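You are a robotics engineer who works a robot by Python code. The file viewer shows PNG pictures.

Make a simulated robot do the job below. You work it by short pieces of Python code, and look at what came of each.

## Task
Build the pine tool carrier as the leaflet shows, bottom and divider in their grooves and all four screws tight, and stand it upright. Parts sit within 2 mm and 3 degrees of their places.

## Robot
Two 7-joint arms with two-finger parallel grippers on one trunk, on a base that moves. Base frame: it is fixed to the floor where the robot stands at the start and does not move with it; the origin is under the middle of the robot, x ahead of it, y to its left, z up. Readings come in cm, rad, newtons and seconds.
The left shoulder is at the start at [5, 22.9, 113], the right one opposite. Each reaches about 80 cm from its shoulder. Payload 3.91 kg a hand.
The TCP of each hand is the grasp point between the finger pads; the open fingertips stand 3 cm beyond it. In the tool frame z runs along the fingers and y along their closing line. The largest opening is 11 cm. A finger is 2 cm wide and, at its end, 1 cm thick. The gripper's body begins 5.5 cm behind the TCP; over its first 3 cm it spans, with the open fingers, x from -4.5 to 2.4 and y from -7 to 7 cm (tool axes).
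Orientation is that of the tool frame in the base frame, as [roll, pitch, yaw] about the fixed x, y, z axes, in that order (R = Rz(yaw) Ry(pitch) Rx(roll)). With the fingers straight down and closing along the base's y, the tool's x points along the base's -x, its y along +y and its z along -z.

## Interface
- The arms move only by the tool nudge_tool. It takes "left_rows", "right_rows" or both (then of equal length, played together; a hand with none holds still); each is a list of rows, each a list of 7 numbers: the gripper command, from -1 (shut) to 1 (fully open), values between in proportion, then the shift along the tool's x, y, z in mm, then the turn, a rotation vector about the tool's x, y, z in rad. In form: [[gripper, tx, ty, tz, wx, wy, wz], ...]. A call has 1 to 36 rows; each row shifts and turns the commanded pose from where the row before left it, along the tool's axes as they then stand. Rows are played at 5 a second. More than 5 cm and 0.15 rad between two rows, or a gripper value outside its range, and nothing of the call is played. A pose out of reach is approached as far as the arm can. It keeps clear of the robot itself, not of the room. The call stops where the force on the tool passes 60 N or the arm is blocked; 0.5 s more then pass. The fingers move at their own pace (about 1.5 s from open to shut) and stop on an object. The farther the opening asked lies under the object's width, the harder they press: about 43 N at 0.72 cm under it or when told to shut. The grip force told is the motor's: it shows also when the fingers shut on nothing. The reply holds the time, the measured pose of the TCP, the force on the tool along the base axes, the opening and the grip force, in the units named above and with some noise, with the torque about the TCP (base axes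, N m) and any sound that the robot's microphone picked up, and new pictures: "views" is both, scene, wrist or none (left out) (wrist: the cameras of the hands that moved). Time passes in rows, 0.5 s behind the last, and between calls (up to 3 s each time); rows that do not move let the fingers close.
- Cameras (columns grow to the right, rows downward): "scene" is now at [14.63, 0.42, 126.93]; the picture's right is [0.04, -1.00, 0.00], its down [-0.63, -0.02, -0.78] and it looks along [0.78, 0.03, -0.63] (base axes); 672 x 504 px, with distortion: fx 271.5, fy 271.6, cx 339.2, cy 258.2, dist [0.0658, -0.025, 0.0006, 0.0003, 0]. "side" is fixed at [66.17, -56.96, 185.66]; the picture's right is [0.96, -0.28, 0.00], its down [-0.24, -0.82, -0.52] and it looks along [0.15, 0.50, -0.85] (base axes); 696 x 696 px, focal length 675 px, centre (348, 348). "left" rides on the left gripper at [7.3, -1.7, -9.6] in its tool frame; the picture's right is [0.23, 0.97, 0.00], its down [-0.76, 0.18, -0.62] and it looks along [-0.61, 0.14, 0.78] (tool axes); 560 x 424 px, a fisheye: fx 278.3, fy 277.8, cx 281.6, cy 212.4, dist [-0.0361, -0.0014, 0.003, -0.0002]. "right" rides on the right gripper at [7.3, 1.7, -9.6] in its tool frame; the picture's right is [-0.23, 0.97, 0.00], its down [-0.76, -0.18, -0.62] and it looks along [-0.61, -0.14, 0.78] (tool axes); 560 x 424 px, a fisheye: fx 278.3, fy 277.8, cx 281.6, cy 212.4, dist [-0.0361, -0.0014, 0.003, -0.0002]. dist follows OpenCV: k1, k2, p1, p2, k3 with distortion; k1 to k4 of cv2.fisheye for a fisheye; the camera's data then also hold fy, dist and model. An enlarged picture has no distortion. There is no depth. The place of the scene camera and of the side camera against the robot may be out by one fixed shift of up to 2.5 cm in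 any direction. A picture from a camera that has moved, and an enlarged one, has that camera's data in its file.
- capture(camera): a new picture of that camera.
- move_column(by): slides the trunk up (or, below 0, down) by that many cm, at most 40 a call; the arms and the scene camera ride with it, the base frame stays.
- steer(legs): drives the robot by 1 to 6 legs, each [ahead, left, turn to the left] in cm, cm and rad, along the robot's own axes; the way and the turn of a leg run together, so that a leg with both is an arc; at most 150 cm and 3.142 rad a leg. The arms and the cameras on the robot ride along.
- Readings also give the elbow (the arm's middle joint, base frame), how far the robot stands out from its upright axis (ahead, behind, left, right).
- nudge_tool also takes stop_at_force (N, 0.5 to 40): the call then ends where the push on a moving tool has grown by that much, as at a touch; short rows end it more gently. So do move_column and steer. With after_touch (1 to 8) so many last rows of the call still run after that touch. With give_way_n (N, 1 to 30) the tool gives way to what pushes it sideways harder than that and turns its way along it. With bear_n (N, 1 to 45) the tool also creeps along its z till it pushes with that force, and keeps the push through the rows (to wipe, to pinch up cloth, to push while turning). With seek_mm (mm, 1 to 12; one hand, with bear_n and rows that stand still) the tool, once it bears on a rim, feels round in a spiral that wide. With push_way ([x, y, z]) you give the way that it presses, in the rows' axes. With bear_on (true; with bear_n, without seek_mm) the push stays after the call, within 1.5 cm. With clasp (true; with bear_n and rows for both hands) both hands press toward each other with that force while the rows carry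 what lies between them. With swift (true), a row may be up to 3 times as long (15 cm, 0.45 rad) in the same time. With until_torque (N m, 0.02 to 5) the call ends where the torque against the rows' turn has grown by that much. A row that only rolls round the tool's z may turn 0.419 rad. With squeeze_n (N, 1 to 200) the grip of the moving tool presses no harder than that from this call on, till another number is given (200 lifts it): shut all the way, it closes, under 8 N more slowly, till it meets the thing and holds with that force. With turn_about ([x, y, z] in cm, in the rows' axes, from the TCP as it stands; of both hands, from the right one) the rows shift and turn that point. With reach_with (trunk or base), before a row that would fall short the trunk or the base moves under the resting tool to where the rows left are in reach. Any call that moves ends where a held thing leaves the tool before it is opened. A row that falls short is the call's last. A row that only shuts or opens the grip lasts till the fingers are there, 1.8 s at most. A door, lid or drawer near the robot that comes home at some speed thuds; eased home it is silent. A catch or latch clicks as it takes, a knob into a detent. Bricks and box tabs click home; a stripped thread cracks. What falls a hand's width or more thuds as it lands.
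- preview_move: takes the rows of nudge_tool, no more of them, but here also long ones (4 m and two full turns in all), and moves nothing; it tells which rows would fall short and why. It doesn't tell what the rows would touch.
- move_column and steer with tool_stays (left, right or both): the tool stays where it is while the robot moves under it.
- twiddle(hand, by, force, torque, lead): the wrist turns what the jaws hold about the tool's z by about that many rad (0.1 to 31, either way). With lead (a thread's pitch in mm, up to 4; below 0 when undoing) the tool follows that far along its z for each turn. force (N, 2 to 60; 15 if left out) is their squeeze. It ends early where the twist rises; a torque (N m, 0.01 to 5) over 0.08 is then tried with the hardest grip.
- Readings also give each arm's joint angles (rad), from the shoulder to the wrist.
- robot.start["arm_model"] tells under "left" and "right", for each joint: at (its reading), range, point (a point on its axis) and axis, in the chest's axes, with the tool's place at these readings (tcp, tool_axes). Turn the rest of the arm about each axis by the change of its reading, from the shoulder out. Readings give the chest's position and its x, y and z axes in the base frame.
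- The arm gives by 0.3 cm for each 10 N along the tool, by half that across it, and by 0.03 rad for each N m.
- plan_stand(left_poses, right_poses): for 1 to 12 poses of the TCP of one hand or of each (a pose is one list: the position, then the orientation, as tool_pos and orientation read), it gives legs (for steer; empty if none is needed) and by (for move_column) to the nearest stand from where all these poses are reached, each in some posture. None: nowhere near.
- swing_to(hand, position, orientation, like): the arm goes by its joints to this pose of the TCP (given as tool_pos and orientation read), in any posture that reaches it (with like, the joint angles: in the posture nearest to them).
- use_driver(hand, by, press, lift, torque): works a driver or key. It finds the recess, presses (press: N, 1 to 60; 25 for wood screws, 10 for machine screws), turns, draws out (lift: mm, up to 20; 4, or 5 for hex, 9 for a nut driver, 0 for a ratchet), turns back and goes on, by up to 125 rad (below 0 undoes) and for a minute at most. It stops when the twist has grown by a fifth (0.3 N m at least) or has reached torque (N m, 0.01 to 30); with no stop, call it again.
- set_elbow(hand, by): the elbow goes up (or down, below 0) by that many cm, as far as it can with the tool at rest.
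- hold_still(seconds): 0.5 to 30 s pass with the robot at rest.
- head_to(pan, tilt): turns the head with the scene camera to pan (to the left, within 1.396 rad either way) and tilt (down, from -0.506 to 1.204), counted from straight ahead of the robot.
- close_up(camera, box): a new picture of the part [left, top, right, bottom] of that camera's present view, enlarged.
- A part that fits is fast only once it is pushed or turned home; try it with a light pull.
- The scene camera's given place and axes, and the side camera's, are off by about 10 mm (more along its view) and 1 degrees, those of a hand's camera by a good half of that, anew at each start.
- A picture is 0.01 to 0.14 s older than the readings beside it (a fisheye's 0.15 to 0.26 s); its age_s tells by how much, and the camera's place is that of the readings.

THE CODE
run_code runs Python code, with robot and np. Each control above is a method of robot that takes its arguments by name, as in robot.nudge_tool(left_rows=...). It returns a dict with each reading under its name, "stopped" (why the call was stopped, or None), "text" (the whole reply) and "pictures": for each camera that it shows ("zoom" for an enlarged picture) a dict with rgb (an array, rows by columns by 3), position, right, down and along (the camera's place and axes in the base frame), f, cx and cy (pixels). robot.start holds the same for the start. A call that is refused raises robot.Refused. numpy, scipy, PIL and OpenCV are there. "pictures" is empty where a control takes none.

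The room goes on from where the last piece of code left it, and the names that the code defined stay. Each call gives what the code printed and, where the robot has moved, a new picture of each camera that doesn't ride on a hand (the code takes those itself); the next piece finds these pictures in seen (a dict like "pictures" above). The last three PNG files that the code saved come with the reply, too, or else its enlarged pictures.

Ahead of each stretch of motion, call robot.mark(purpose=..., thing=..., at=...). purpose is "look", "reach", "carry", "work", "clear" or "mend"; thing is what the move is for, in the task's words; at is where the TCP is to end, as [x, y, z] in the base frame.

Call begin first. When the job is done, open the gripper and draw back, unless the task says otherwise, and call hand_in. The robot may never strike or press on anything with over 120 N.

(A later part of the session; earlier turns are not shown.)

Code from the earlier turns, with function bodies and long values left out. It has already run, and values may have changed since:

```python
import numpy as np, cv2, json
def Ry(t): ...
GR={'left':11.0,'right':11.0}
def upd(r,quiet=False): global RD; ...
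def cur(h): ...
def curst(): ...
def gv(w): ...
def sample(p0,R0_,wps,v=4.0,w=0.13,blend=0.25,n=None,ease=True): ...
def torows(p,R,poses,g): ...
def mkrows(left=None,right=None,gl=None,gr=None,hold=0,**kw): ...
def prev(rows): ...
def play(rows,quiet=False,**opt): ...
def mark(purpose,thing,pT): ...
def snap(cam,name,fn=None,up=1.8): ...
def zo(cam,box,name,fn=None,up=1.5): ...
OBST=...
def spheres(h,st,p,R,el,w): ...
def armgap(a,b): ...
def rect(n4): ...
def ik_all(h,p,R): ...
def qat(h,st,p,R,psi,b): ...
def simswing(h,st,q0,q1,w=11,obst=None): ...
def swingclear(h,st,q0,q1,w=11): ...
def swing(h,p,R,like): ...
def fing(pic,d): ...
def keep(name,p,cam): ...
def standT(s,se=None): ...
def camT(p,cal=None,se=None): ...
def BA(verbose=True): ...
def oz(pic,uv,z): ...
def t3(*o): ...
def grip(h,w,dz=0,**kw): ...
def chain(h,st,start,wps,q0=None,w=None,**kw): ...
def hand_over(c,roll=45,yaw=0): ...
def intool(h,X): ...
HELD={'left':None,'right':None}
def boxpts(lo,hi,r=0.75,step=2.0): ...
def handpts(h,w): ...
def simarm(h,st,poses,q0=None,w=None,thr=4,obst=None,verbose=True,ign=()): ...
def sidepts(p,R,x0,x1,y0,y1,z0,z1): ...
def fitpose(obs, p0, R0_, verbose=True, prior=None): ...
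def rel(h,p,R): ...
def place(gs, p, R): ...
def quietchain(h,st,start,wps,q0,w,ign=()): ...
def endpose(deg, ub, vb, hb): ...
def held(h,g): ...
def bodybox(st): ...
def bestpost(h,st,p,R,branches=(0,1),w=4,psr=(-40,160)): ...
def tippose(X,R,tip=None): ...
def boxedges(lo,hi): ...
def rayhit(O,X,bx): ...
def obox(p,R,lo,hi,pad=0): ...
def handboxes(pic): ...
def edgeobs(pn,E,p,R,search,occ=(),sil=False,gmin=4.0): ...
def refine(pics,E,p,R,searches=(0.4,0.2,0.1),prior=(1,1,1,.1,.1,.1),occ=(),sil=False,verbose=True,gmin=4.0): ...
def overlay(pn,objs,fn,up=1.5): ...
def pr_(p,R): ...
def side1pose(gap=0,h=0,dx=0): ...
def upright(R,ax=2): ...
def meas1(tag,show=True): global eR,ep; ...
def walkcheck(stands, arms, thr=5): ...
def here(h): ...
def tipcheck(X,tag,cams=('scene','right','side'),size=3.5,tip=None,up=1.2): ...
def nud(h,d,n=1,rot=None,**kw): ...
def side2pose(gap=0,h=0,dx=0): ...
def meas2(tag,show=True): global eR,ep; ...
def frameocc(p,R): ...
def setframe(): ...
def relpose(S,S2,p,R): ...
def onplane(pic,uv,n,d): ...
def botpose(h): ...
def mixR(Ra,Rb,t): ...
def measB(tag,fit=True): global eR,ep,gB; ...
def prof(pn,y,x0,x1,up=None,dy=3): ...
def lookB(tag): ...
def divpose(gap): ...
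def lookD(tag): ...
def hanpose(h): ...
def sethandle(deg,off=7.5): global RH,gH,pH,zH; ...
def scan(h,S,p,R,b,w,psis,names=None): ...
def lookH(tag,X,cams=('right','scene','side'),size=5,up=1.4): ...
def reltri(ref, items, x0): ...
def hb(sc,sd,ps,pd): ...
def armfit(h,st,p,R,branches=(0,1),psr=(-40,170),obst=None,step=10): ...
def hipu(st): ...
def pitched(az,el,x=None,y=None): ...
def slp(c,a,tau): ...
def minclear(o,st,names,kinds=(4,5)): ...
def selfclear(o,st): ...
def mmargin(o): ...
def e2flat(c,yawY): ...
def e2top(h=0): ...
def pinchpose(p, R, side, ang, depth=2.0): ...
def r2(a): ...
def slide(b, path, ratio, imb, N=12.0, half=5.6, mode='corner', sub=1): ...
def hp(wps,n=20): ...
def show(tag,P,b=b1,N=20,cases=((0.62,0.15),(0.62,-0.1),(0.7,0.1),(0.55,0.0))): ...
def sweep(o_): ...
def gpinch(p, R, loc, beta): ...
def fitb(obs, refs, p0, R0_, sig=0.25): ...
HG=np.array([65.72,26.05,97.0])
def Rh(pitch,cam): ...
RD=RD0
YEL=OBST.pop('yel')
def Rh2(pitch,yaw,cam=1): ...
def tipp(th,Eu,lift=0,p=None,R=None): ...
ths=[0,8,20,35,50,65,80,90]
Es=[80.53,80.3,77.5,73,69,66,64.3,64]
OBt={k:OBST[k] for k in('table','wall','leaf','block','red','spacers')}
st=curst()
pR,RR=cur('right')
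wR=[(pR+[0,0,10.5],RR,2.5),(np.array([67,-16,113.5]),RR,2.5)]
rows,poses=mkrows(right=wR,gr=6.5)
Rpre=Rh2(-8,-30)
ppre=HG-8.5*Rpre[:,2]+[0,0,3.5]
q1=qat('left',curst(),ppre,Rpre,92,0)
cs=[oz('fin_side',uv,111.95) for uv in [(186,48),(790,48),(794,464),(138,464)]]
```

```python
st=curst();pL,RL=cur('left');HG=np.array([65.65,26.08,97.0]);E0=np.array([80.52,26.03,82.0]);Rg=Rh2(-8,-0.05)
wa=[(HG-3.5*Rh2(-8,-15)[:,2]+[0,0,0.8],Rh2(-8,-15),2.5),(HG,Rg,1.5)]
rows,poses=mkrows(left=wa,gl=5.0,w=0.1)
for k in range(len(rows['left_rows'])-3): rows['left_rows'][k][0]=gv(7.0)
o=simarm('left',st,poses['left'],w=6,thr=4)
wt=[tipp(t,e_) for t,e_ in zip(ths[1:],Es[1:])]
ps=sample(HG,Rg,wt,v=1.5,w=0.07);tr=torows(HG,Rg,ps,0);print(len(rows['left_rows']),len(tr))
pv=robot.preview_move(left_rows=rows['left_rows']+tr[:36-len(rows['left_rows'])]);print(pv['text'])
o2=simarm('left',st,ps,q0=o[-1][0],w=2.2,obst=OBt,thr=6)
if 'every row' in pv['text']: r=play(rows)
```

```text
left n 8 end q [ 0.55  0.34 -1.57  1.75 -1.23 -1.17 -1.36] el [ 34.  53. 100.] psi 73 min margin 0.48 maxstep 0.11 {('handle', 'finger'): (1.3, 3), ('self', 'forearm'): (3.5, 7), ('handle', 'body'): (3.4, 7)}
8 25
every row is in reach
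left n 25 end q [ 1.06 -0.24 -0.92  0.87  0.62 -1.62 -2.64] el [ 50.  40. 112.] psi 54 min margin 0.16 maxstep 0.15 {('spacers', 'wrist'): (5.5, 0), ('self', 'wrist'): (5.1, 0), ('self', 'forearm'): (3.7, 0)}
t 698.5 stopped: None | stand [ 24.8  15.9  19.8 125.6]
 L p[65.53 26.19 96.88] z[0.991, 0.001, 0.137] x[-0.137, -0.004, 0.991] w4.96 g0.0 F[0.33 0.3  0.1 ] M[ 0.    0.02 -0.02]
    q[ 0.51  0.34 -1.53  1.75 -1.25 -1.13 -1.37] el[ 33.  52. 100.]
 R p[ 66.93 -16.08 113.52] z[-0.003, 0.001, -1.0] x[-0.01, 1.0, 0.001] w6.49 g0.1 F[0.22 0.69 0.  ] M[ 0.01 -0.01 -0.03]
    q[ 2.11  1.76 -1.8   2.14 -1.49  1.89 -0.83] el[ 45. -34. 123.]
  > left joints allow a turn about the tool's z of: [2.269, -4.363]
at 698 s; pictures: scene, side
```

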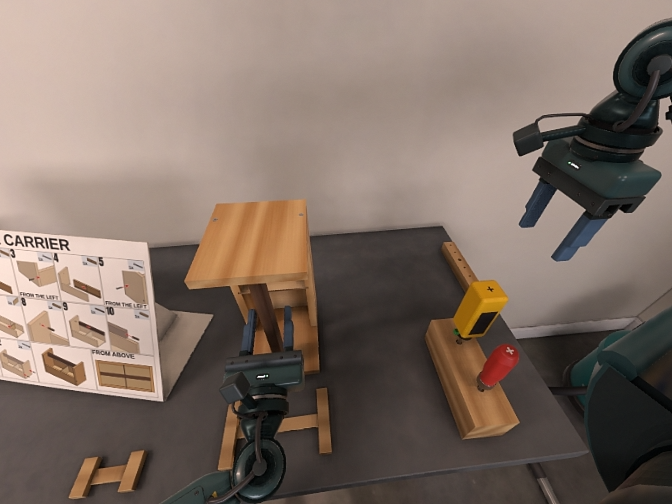

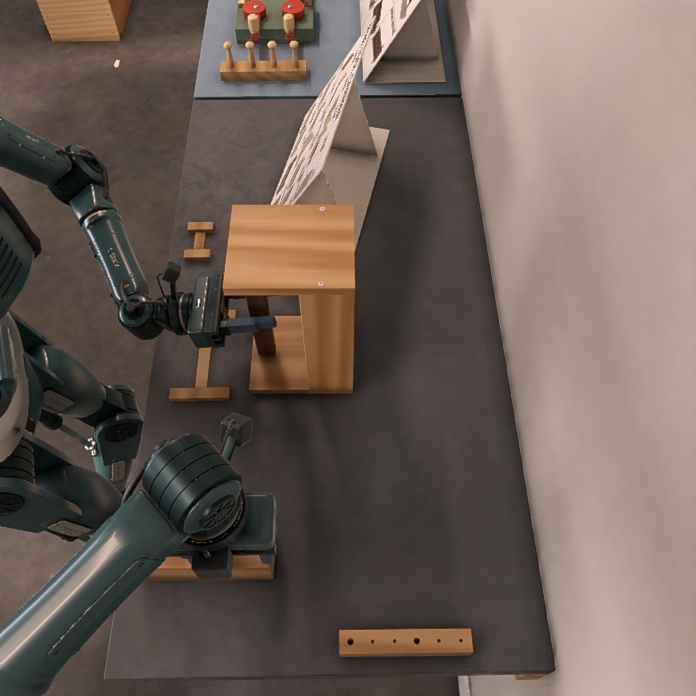

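```python
snap('left','hg1','a.png',1.5)
zo('side',[195,270,315,390],'hg2','b.png',1.2)
```

```text
at 698 s; pictures: a.png, b.png
```

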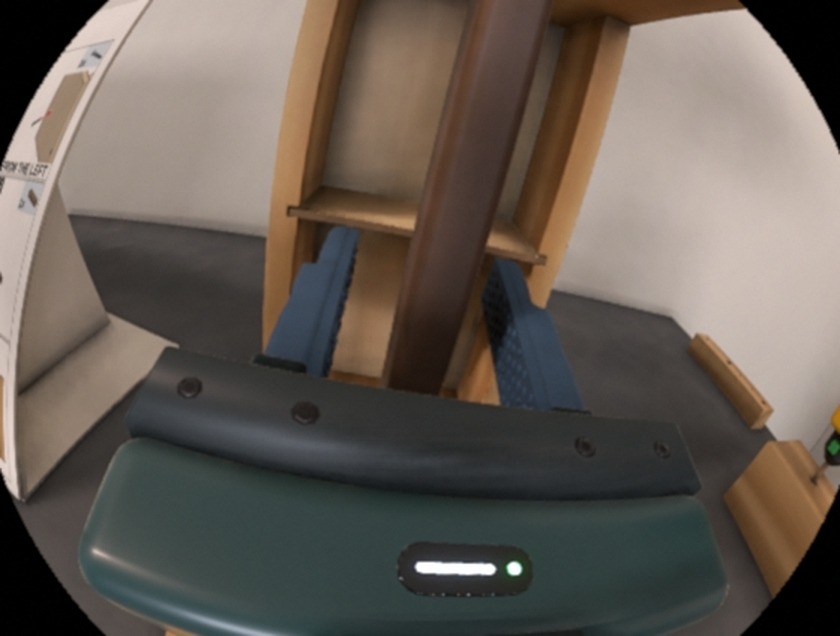

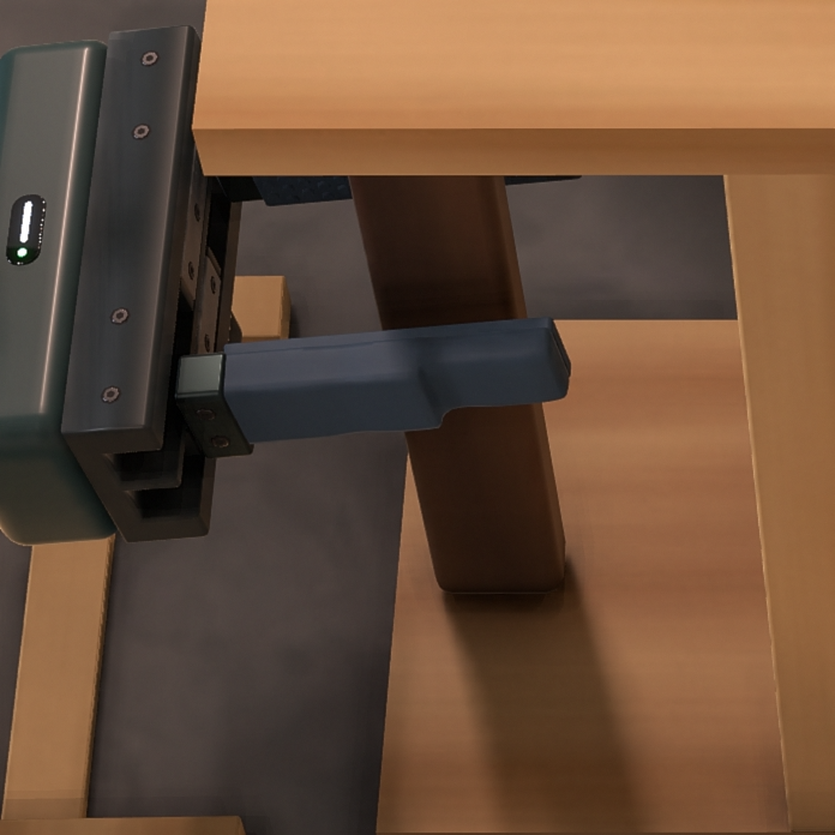

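```python
pL,RL=cur('left');t=RL.T@np.array([0,-1.0,0])
mark('reach','handle',HG)
r=upd(robot.nudge_tool(left_rows=[[gv(3.6),*[float(x) for x in t],0,0,0],[-1,0,0,0,0,0,0]]));GR['left']=0
pG,RG=cur('left');F0=np.array(RD['left_force'])
if 1.8<RD['left_width']<2.4:
    wt=[tipp(t,e_,l,pG,RG) for t,e_,l in [(8,80.3,0.05),(20,77.5,0.1),(35,73,0.1),(50,69,0.15),(68,65.8,0.3)]]
    ps=sample(pG,RG,wt,v=1.5,w=0.065);tr=torows(pG,RG,ps,0);print(len(tr));prev({'left_rows':tr})
    mark('carry','tool carrier',tipp(90,64.3,0,pG,RG)[0])
    r=play({'left_rows':tr});print(wt[-1][0])
```

```text
t 699.8 stopped: None | stand [ 24.8  16.   19.8 125.6]
 L p[65.59 26.08 96.87] z[0.991, -0.004, 0.137] x[-0.137, -0.003, 0.991] w1.73 g43.1 F[-0.    0.73  0.1 ] M[-0.01  0.02  0.04]
    q[ 0.51  0.34 -1.53  1.75 -1.25 -1.13 -1.37] el[ 33.  52. 100.]
 R p[ 66.92 -16.07 113.52] z[-0.003, 0.001, -1.0] x[-0.01, 1.0, 0.001] w6.49 g0.0 F[ 0.4   0.43 -0.3 ] M[-0.01 -0.03  0.02]
    q[ 2.11  1.76 -1.8   2.14 -1.49  1.89 -0.83] el[ 45. -34. 123.]
  > left joints allow a turn about the tool's z of: [2.269, -4.363]
at 700 s; pictures: scene, side
```

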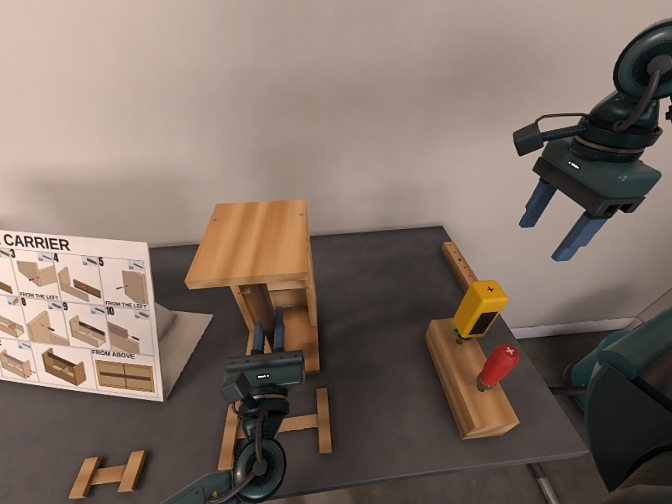

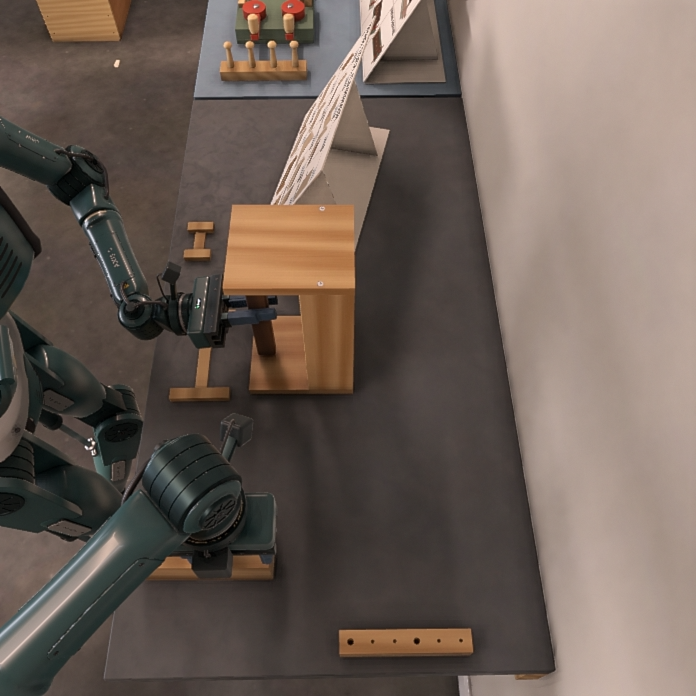

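```python
wt=[tipp(t,e_,l,pG,RG) for t,e_,l in [(8,80.3,0.05),(20,77.5,0.1),(35,73,0.1),(50,69,0.15),(68,65.8,0.3)]]
ps=sample(pG,RG,wt,v=1.5,w=0.065);tr=torows(pG,RG,ps,0);print(len(tr));prev({'left_rows':tr})
mark('carry','tool carrier',tipp(90,64.3,0,pG,RG)[0])
r=play({'left_rows':tr});print(wt[-1][0])
```

```text
21
preview: every row is in reach
t 704.4 stopped: None | stand [ 24.8  16.1  19.8 125.6]
 L p[ 73.97  25.87 101.49] z[0.485, 0.001, -0.875] x[0.875, -0.007, 0.485] w1.73 g42.6 F[ 1.29 -0.15 -6.7 ] M[0.05 0.44 0.01]
    q[ 0.95  0.04 -1.08  1.58  0.5  -1.62 -2.33] el[ 46.  47. 108.]
 R p[ 66.98 -16.09 113.5 ] z[-0.003, 0.001, -1.0] x[-0.01, 1.0, 0.001] w6.49 g0.1 F[ 0.41  0.01 -0.2 ] M[-0.03  0.01  0.  ]
    q[ 2.11  1.76 -1.8   2.14 -1.49  1.89 -0.83] el[ 45. -34. 123.]
  > left joints allow a turn about the tool's z of: [1.222, -2.269]
[ 73.99  26.08 101.72]
at 704 s; pictures: scene, side
```

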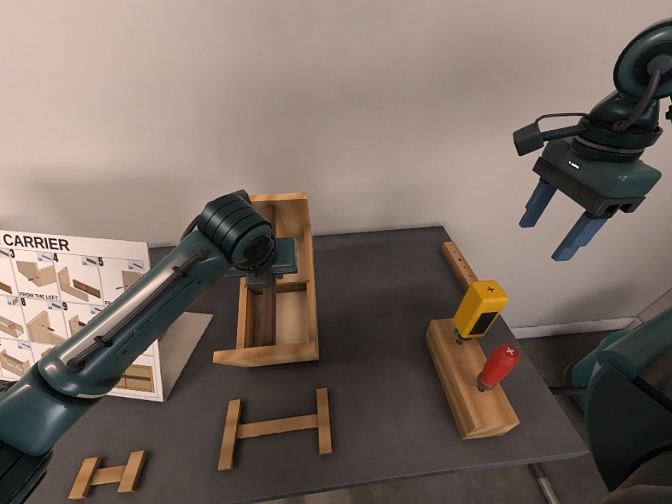

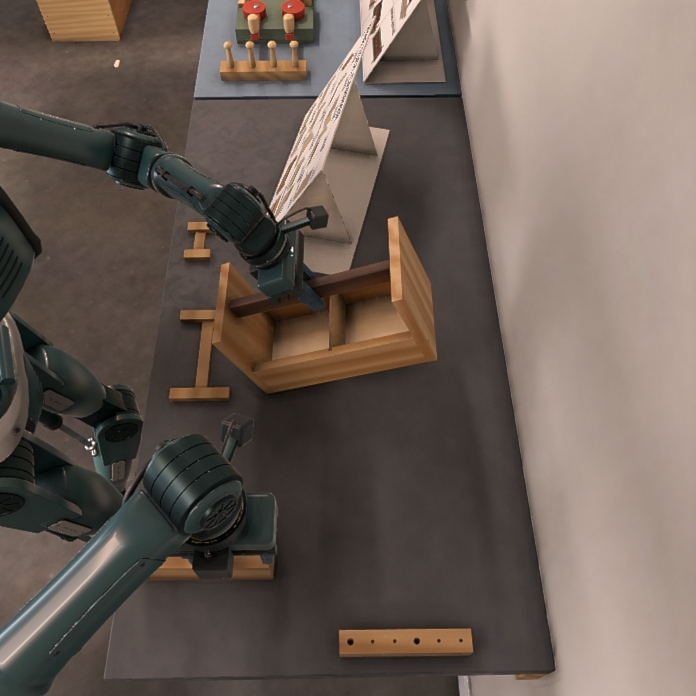

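```python
zo('side',[215,225,475,425],'tp1','a.png',1.5)
zo('scene',[150,190,370,390],'tp2','b.png',1.6)
```

```text
at 704 s; pictures: a.png, b.png
```

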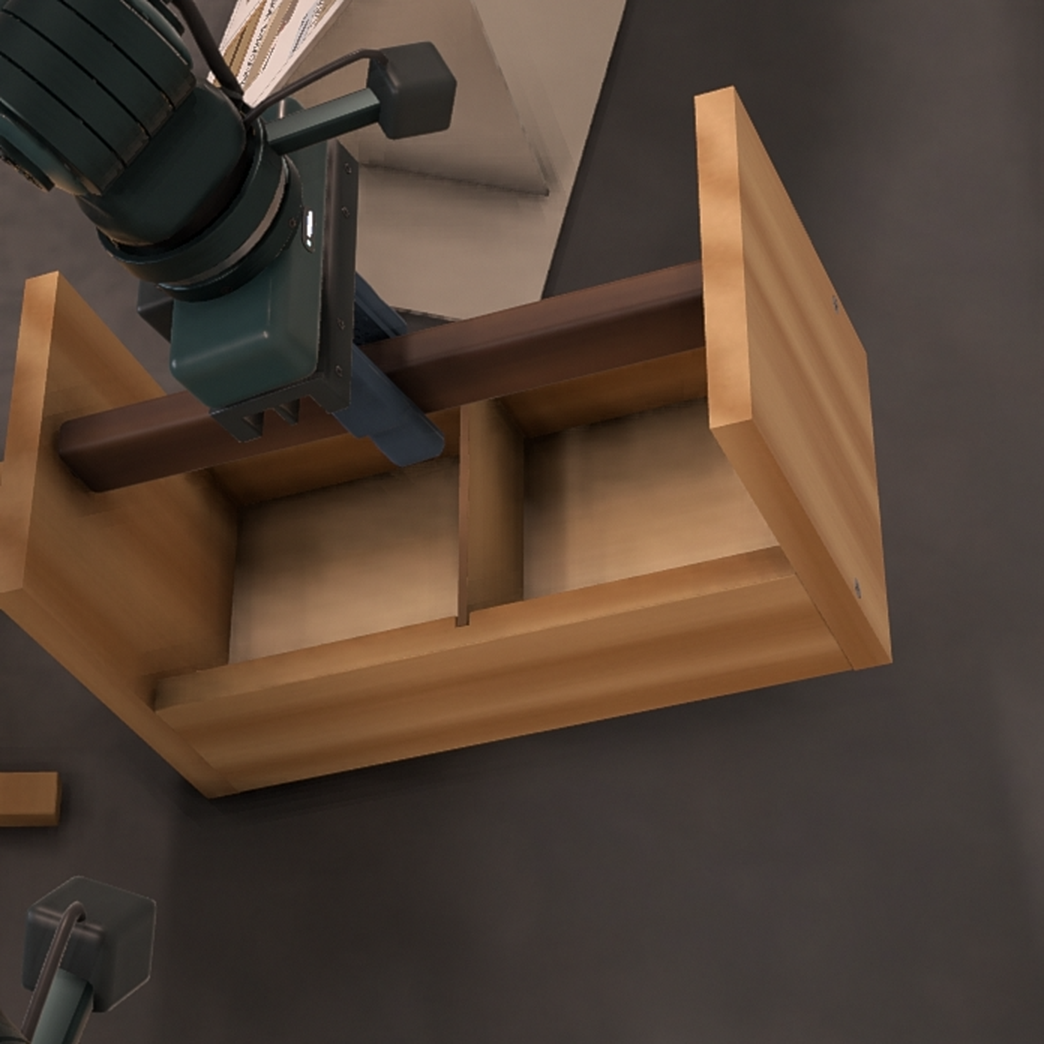

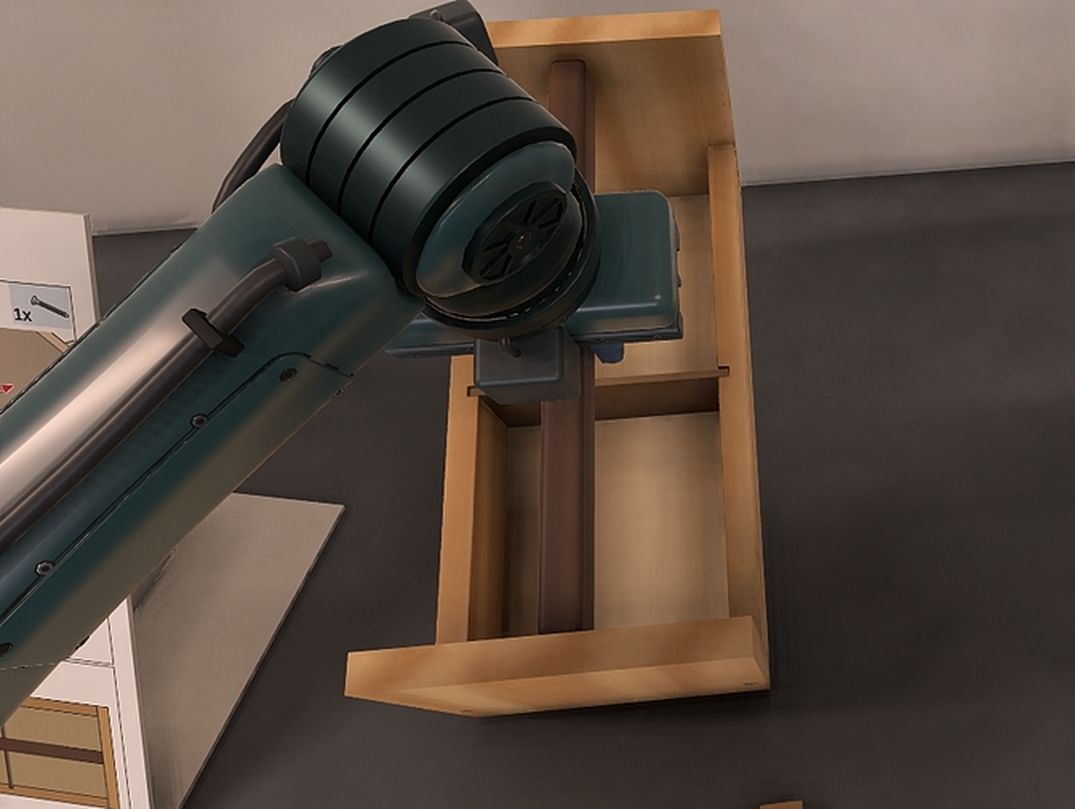

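```python
print(cur('left')); print(pG,RG)
for uv in [(209,798),(892,662)]:
    print(onplane('tp1',uv,[0,1,0],18.5))
for th,Eu,l in [(68,65.8,0),(69,65.8,0),(80,64.6,0.4),(90,64.3,0.4)]:
    p,R=tipp(th,Eu,l,pG,RG); print(th,p,R[:,2])
```

```text
(array([ 73.97,  25.87, 101.49]), array([[ 0.87, -0.01,  0.48],
       [-0.01, -1.  ,  0.  ],
       [ 0.48, -0.  , -0.87]]))
[65.59 26.08 96.87] [[-0.14 -0.    0.99]
 [-0.   -1.   -0.  ]
 [ 0.99 -0.    0.14]]
[65.96 18.5  82.28]
[93.57 18.5  93.32]
68 [ 73.99  26.08 101.42] [ 0.5  -0.   -0.87]
69 [ 74.33  26.08 101.27] [ 0.48 -0.   -0.88]
80 [76.65 26.08 99.69] [ 0.31 -0.   -0.95]
90 [79.17 26.08 97.33] [ 0.14 -0.   -0.99]
at 704 s; pictures: none, as the robot has not moved
```

```python
wps=[tipp(80,64.8,0.4,pG,RG),tipp(90,64.3,0.6,pG,RG)]
ps=sample(*cur('left'),wps,v=1.5,w=0.065); rows=torows(*cur('left'),ps,0)
print(len(rows)); prev({'left_rows':rows})
mark('carry','tool carrier',tipp(90,64.3,0,pG,RG)[0])
r=play({'left_rows':rows}); print(r['text'][:900])
```

```text
9
preview: every row is in reach
t 706.6 stopped: None | stand [   24.8    16.1 -5153.    125.6]
 L p[79.3  26.35 97.91] z[0.154, -0.008, -0.988] x[0.988, -0.006, 0.154] w1.73 g43.0 F[ 0.   -0.73 -9.3 ] M[0.01 0.03 0.07]
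    q[ 1.11 -0.21 -1.01  0.88  0.73 -1.59 -2.6 ] el[ 50.  41. 114.]
 R p[ 67.14 -16.02 113.53] z[-0.003, 0.001, -1.0] x[-0.01, 1.0, 0.001] w6.49 g0.1 F[-0.3 -0.4  0.5] M[0.02 0.01 0.03]
    q[ 2.11  1.76 -1.8   2.14 -1.49  1.89 -0.83] el[ 45. -34. 123.]
  > left joints allow a turn about the tool's z of: [0.524, -2.443]
clock: 706.6
left_tool_pos: [83.5, 3.3, 97.91]
left_orientation: [3.134, -0.155, -0.287]
left_force: [-0.2, -0.7, -9.3]
left_wrist_torque: [0.02, 0.03, 0.07]
left_width: 1.73
left_gripper_force: 43.0
left_joint angles: [1.112, -0.215, -1.009, 0.88, 0.726, -1.587, -2.604]
left_elbow: [59.14, 25.31, 113.62]
right_tool_pos: [60.05, -34.03, 113.53]
right_orientation: [-3.139, -0.001, 1.3]
right_force: [-0.4, -0.3, 0.5]
right_wrist_torque: [0.02, 0.0, 0.03]
right_width: 6.49
right_gripper_force: 0.1
right_joint angles: [2.112, 1.763, -1.796, 2.138, -1.487, 1.885, -0.834]
right_elbow: [33.34, -44.98, 123.25]
left joints allow a turn about the tool's z of: [0.524, -2.443]
trunk travel left (down, up): [-47.8, 2.5]
robot x, y, heading: [28.15, 8.61, 0.064]
stands out: [63.0, 29.5, 29.5, 59.6]
chest position: [28.31, 8.58, 125.64]
chest axes: [[0.9977, 0.0674, -0.0009], [-0.0674, 0.9977, 0.0002],
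at 707 s; pictures: scene, side
```

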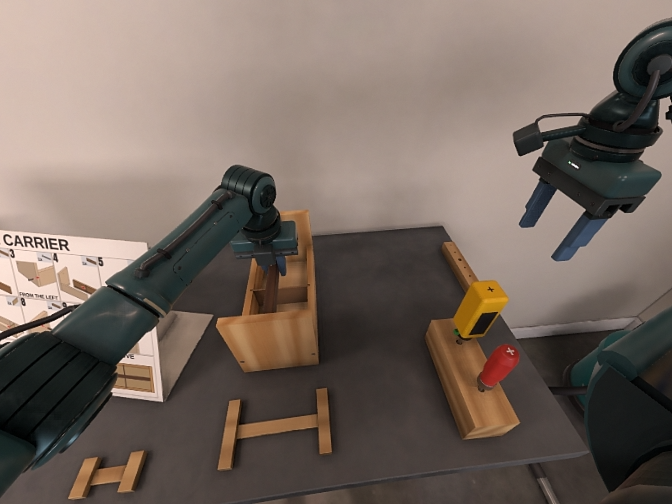

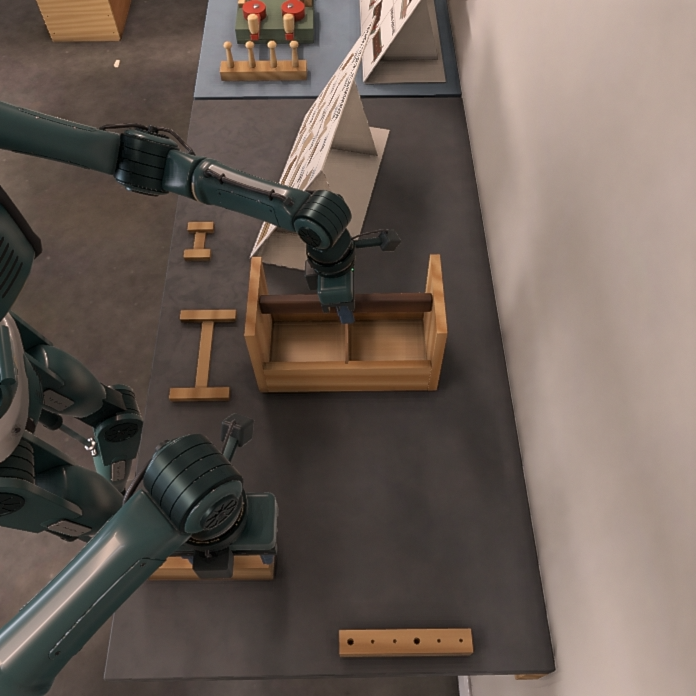

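```python
r=nud('left',[0,0,-1.6],n=8,stop_at_force=9)
print(r['stopped'])
```

```text
t 708.7 stopped: stopped in row 7 (left hand): the force on the tool changed by as much as was asked; the commanded pose now lies on the row's line, as far along as the tool got | stand [   24.8    16.1 -5153.    125.6]
 L p[79.3  26.12 97.05] z[0.146, -0.007, -0.989] x[0.989, -0.008, 0.146] w1.73 g42.7 F[-0.15  0.89 -7.7 ] M[ 0.01 -0.14 -0.03]
    q[ 1.11 -0.23 -1.02  0.85  0.72 -1.58 -2.62] el[ 50.  41. 113.]
 R p[ 67.1  -16.02 113.54] z[-0.003, 0.001, -1.0] x[-0.01, 1.0, 0.001] w6.49 g0.0 F[0.85 0.66 0.  ] M[-0.02  0.03 -0.01]
    q[ 2.11  1.76 -1.8   2.14 -1.49  1.89 -0.83] el[ 45. -34. 123.]
  > left joints allow a turn about the tool's z of: [0.524, -2.618]
  > stopped in row 7 (left hand): the force on the tool changed by as much as was asked; the commanded pose now lies on the row's line, as far along as the tool got
stopped in row 7 (left hand): the force on the tool changed by as much as was asked; the commanded pose now lies on the row's line, as far along as the tool got
at 709 s; pictures: scene, side
```

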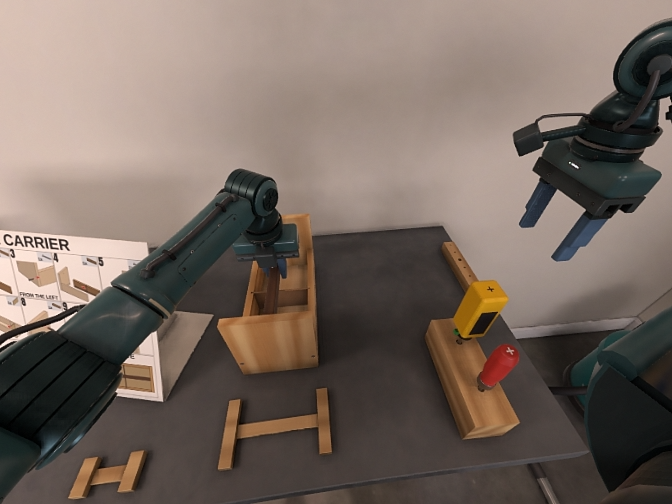

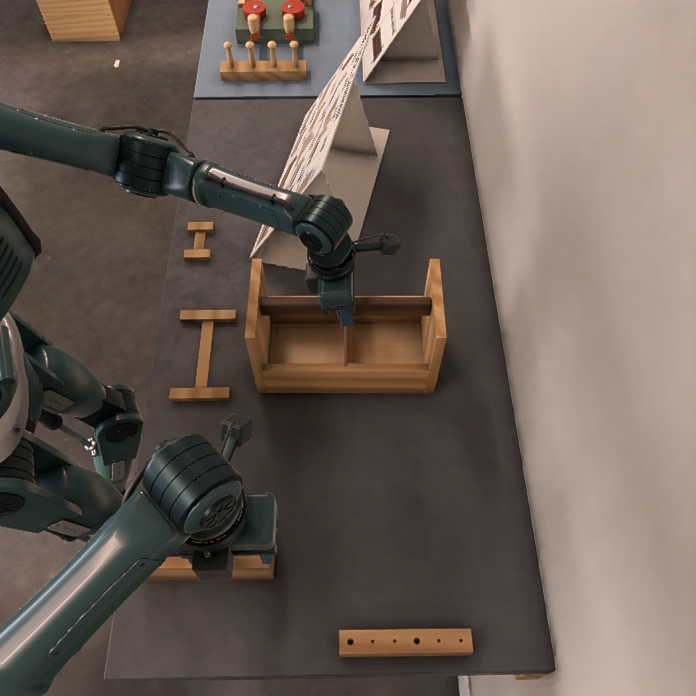

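```python
r=nud('left',[0,0,-0.25],n=2)
p,R=cur('left')
Rl=Ry(np.radians(-14))@R
wps=[(p-R[:,2]*7,R),(p+np.array([-9,0,16.]),Rl)]
ps=sample(p,R,wps,v=3.5,w=0.1); rows=torows(p,R,ps,5); print(len(rows),wps[-1][0],Rl[:,2]); prev({'left_rows':rows})
```

```text
t 709.3 stopped: None | stand [   24.8    16.1 -5153.    125.6]
 L p[79.31 26.18 97.05] z[0.145, -0.004, -0.989] x[0.989, -0.001, 0.145] w1.73 g43.4 F[ 1.72  0.18 -2.2 ] M[ 0.17  0.46 -0.16]
    q[ 1.11 -0.23 -1.01  0.85  0.72 -1.57 -2.61] el[ 50.  41. 113.]
 R p[ 67.11 -16.04 113.55] z[-0.003, 0.001, -1.0] x[-0.01, 1.0, 0.001] w6.49 g0.1 F[0.7 0.1 0. ] M[-0.    0.01  0.01]
    q[ 2.11  1.76 -1.8   2.14 -1.49  1.89 -0.83] el[ 45. -34. 123.]
  > left joints allow a turn about the tool's z of: [0.524, -2.618]
8 [ 70.31  26.18 113.05] [ 0.38 -0.   -0.92]
preview: every row is in reach
at 709 s; pictures: scene, side
```

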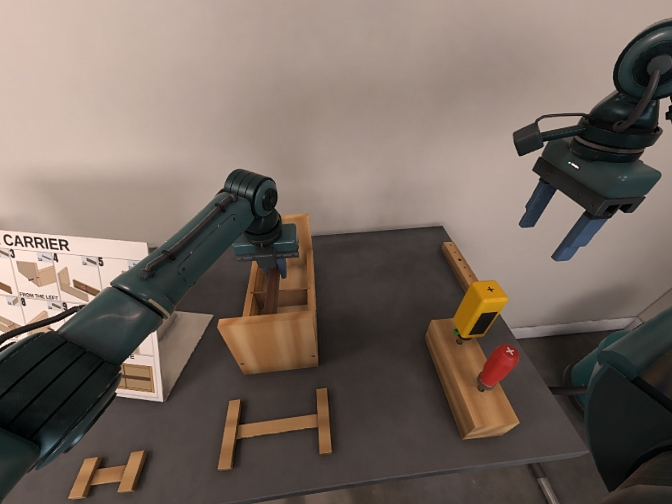

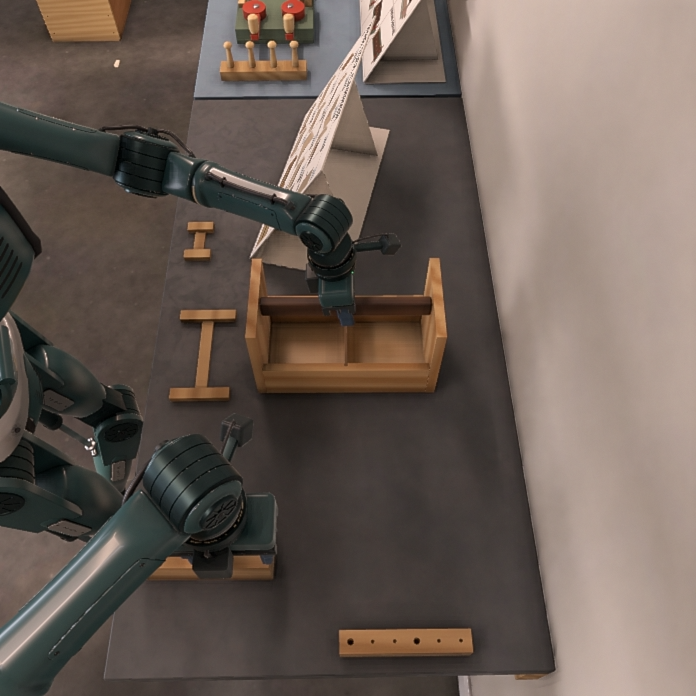

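```python
print(OBST.keys())
p,R=cur('left')
wps=[(p-R[:,2]*7,R),(p+np.array([-12,0,17.]),R)]
ps=sample(p,R,wps,v=3.5,w=0.1)
o=simarm('left',curst(),ps,w=5)
print([np.round(x[1]) for x in o])
rows=torows(p,R,ps,5); prev({'left_rows':rows})
```

```text
dict_keys(['table', 'wall', 'block', 'red', 'leaf', 'rack', 'end1', 'side1', 'side2', 'spacers', 'div', 'bot', 'dvd', 'handle', 'top', 'yel'])
left n 9 end q [-1.11 -0.51  2.35  2.16  1.46 -2.09 -2.86] el [ 41.  31. 115.] psi 46 min margin -0.10 maxstep 2.84 {('side1', 'finger'): (1.8, 4), ('side1', 'body'): (-0.8, 2), ('side1', 'wrist'): (1.6, 0), ('side1', 'forearm'): (3.2, 0), ('side2', 'finger'): (1.4, 0), ('side2', 'body'): (-1.2, 0), ('side2', 'wrist'): (1.2, 0), ('side2', 'cam'): (3.8, 1), ('side2', 'forearm'): (2.1, 0), ('bot', 'finger'): (-1.1, 0), ('bot', 'body'): (-1.1, 0), ('bot', 'wrist'): (-2.9, 0), ('bot', 'cam'): (3.6, 1), ('bot', 'forearm'): (0.6, 0), ('dvd', 'finger'): (-0.6, 0), ('handle', 'forearm'): (-1.0, 0), ('top', 'body'): (-1.7, 2), ('top', 'wrist'): (-4.7, 0), ('top', 'cam'): (2.4, 2), ('top', 'forearm'): (-2.8, 0), ('self', 'forearm'): (2.1, 8), ('top', 'finger'): (-1.6, 4), ('handle', 'body'): (3.1, 4), ('handle', 'finger'): (1.5, 7)}
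[array([ 47.,  30., 112.]), array([ 47.,  30., 112.]), array([ 47.,  31., 113.]), array([ 46.,  31., 112.]), array([ 46.,  30., 112.]), array([ 44.,  31., 113.]), array([ 42.,  31., 114.]), array([ 41.,  31., 115.]), array([ 41.,  31., 115.])]
preview: every row is in reach
at 709 s; pictures: scene, side
```

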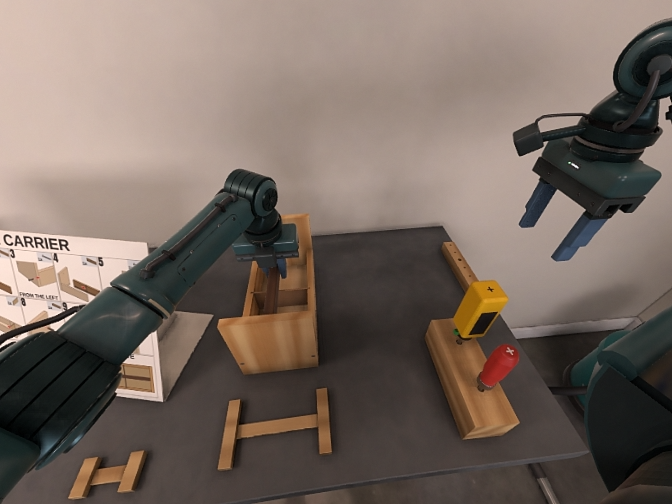

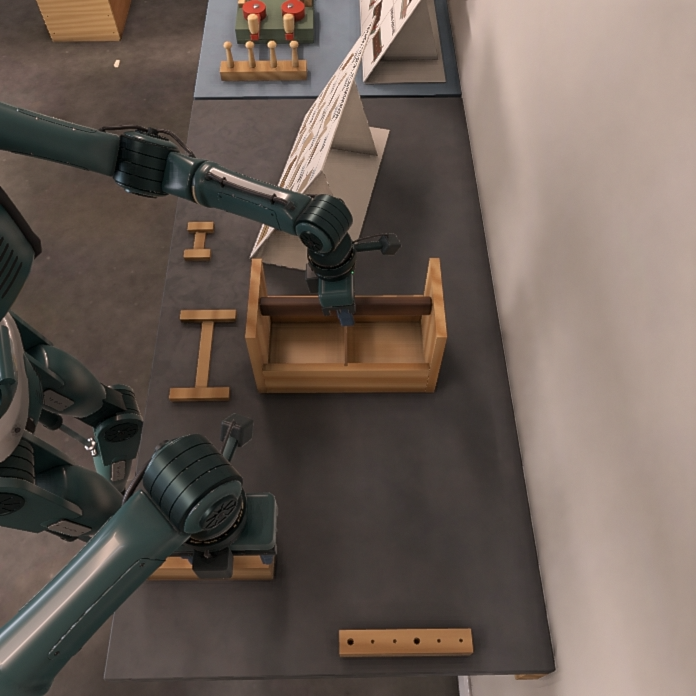

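```python
print(OBST['top'],OBST['leaf'])
ob={k:OBST[k] for k in ('table','wall','block','red','leaf','rack','yel')}
p,R=cur('left')
for a,d in [(-14,(-9,0,16)),(-30,(-8,0,16)),(-40,(-8,3,17)),(-30,(-6,4,16))]:
    Rl=Ry(np.radians(a))@R
    wps=[(p-R[:,2]*6,Ry(np.radians(-6))@R),(p+np.array(d,float),Rl)]
    ps=sample(p,R,wps,v=3.5,w=0.11)
    o=simarm('left',curst(),ps,w=5,obst=ob)
    print(a,d,[np.round(x[1]) for x in o][::3])
```

```text
(array([ 71.8,  26. , 111.2]), array([[1., 0., 0.],
       [0., 1., 0.],
       [0., 0., 1.]]), array([8.75, 7.5 , 0.75])) (array([73.34, 65.94, 94.67]), array([[ 0.22,  0.5 ,  0.84],
       [ 0.98, -0.11, -0.19],
       [ 0.  ,  0.86, -0.51]]), array([21.2 , 15.29,  0.4 ]))
left n 8 end q [-0.9  -0.43  2.52  2.21  1.25 -2.   -2.98] el [ 42.  29. 109.] psi 35 min margin -0.02 maxstep 2.83 {('self', 'forearm'): (0.0, 6)}
-14 (-9, 0, 16) [array([ 47.,  30., 112.]), array([ 45.,  29., 110.]), array([ 42.,  29., 109.])]
left n 9 end q [-0.73 -0.5   2.63  2.3   1.2  -1.73 -3.08] el [ 39.  26. 106.] psi 35 min margin -0.10 maxstep 2.83 {('self', 'forearm'): (-3.7, 8)}
-30 (-8, 0, 16) [array([ 47.,  30., 112.]), array([ 44.,  29., 110.]), array([ 40.,  26., 106.])]
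left n 10 end q [ 0.75  2.19  2.49  2.25  1.98  1.71 -2.31] el [ 72.   6. 138.] psi -119 min margin -0.14 maxstep 3.26 {('self', 'forearm'): (-3.5, 6)}
-40 (-8, 3, 17) [array([ 47.,  30., 112.]), array([ 44.,  29., 109.]), array([ 38.,  27., 107.]), array([ 72.,   6., 138.])]
left n 9 end q [-0.87 -0.57  2.5   2.14  1.25 -1.58 -3.14] el [ 38.  28. 110.] psi 43 min margin -0.17 maxstep 2.83 {('self', 'forearm'): (-2.1, 8)}
-30 (-6, 4, 16) [array([ 47.,  30., 112.]), array([ 44.,  30., 110.]), array([ 40.,  28., 108.])]
at 709 s; pictures: none, as the robot has not moved
```

```python
p,R=cur('left')
Rl=Ry(np.radians(-14))@R; pe=p+np.array([-10,0,16.])
wps=[(p-R[:,2]*7,Ry(np.radians(-3))@R),(pe,Rl)]
ps=sample(p,R,wps,v=3.0,w=0.1); rows=[[gv(5),0,0,0,0,0,0]]+torows(p,R,ps,5)
r=prev({'left_rows':rows})
if 'every row is in reach' in r['text']:
    mark('clear','tool carrier',pe)
    r=play({'left_rows':rows})
```

```text
preview: every row is in reach
t 713.3 stopped: None | stand [   24.8    16.  -5153.    125.6]
 L p[ 69.14  26.39 112.83] z[0.388, -0.011, -0.922] x[0.922, -0.002, 0.388] w5.05 g0.1 F[-0.75 -0.63 -0.2 ] M[ 0.01 -0.01 -0.03]
    q[ 1.29  0.11 -1.13  1.74  0.98 -1.82 -2.1 ] el[ 49.  51. 118.]
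 R p[ 66.98 -16.06 113.49] z[-0.003, 0.001, -1.0] x[-0.01, 1.0, 0.001] w6.49 g0.0 F[ 0.3  -0.33  0.3 ] M[ 0.01 -0.03  0.  ]
    q[ 2.11  1.76 -1.79  2.14 -1.49  1.89 -0.83] el[ 45. -34. 123.]
  > left joints allow a turn about the tool's z of: [1.047, -5.236]
at 713 s; pictures: scene, side
```

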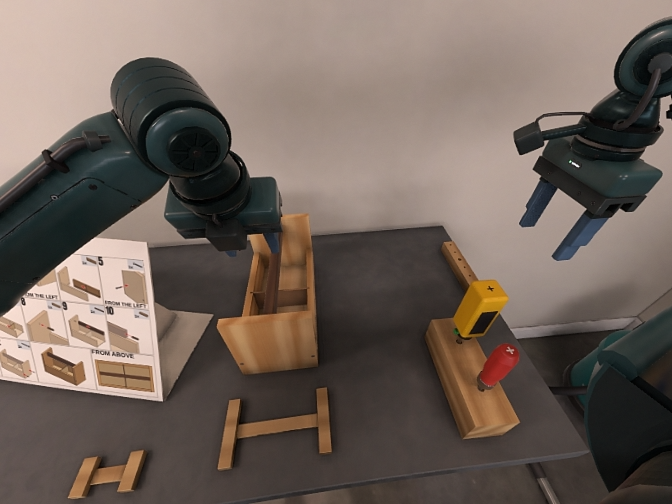

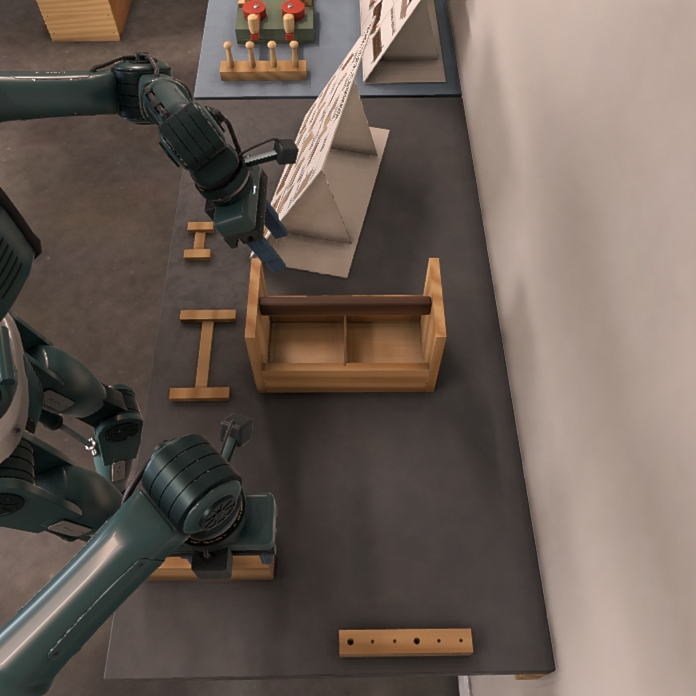

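```python
zo('side',[235,230,465,420],'f1','f1.png',1.5)
zo('scene',[200,205,350,385],'f2','f2.png',1.5)
p=robot.capture(camera='left')['pictures']['left']
from PIL import Image
Image.fromarray(p['rgb']).resize((1120,848),Image.LANCZOS).save('f3.png')
```

```text
at 713 s; pictures: f1.png, f2.png, f3.png
```

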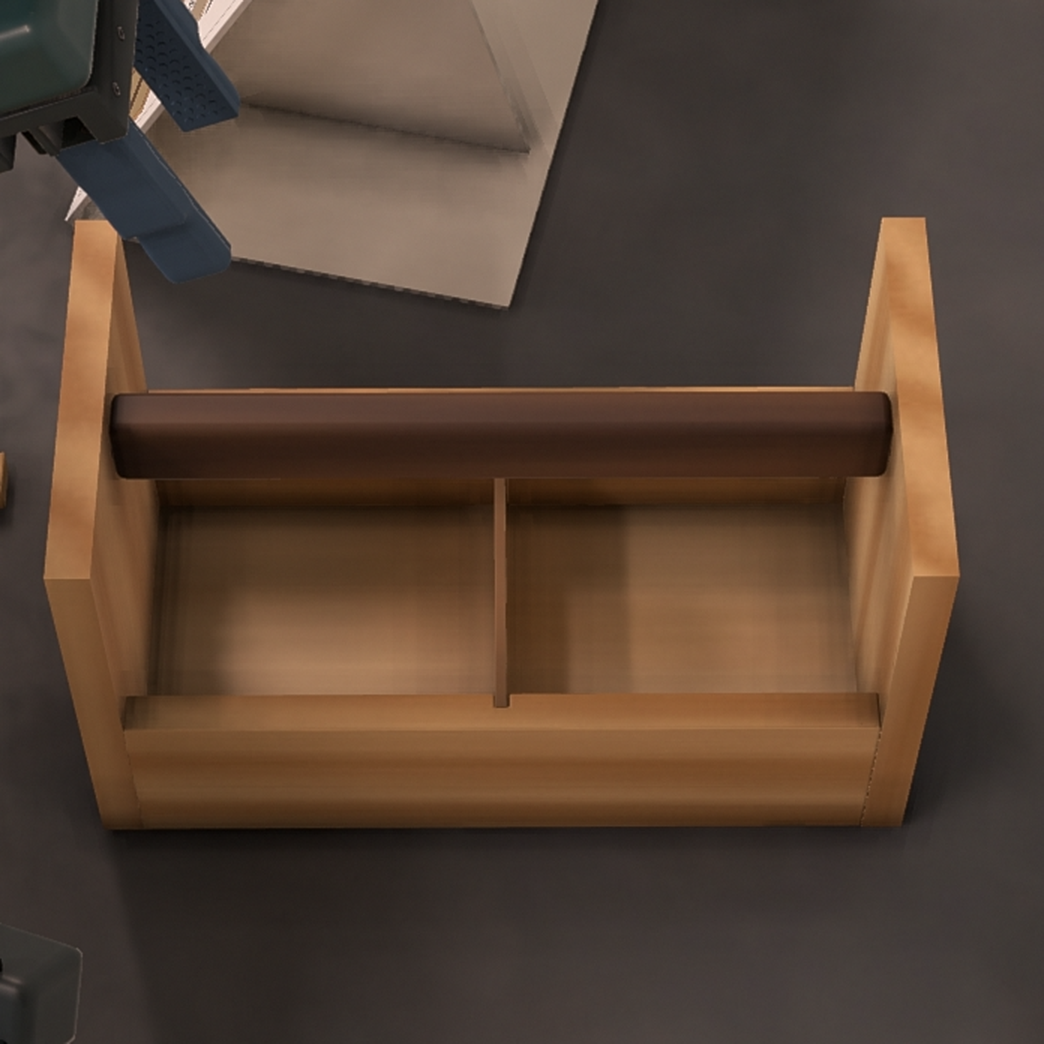

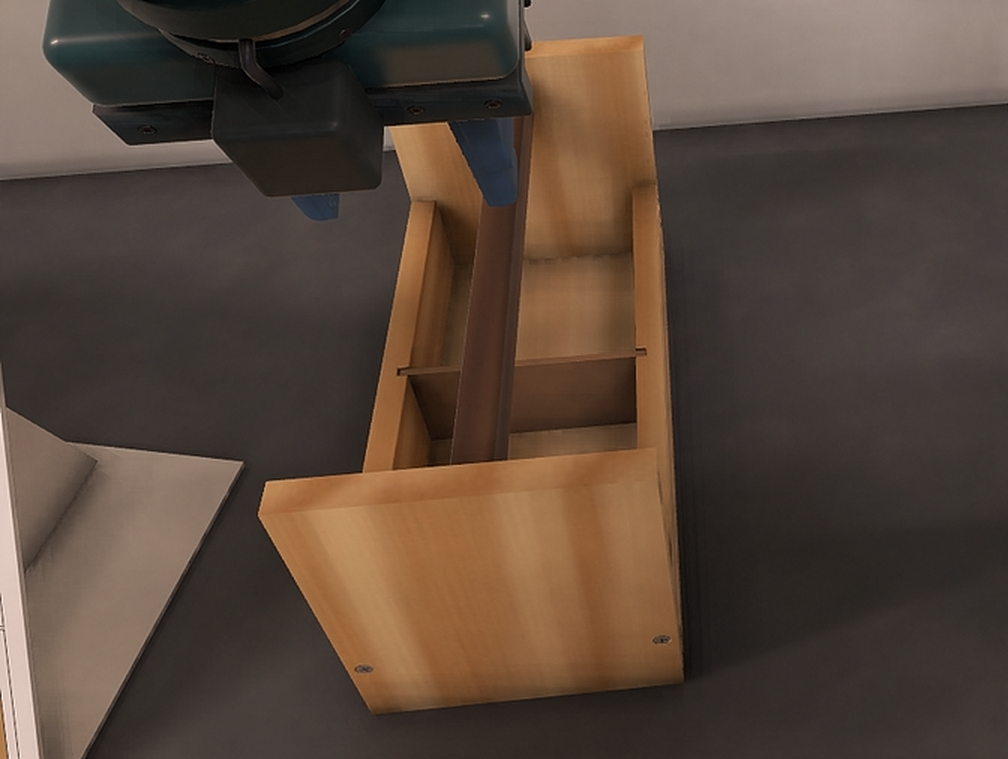

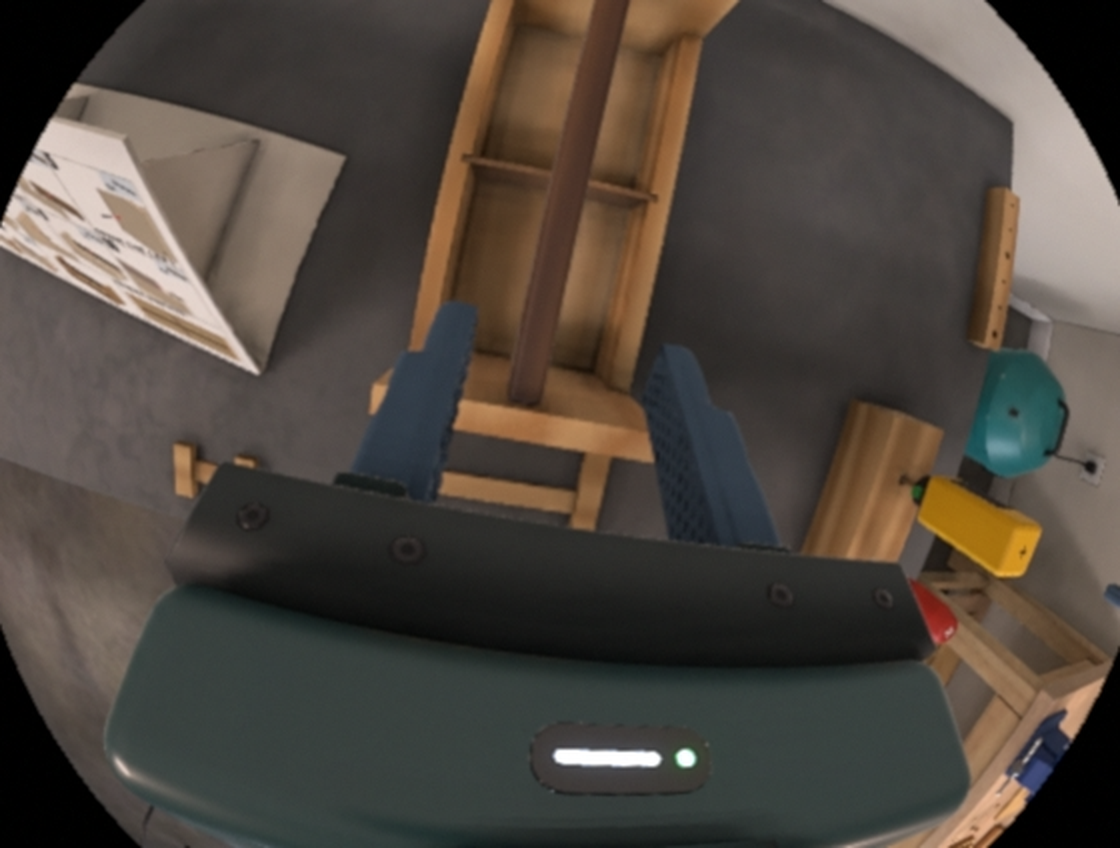

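```python
zo('scene',[248,272,318,318],'f4','f4.png',1.5)
zo('side',[335,295,455,400],'f5','f5.png',1.5)
zo('scene',[230,335,330,385],'f6','f6.png',1.5)
for uv in [(103,829),(902,826)]: print(onplane('f1',uv,[0,0,1],82))
for uv in [(45,579),(959,576),(76,221),(925,218)]: print(onplane('f1',uv,[0,0,1],99.5))
```

```text
[64.33 18.86 82.  ]
[94.34 18.83 82.  ]
[64.35 18.82 99.5 ]
[94.23 18.79 99.5 ]
[64.36 33.77 99.5 ]
[94.29 33.79 99.5 ]
at 713 s; pictures: f4.png, f5.png, f6.png
```

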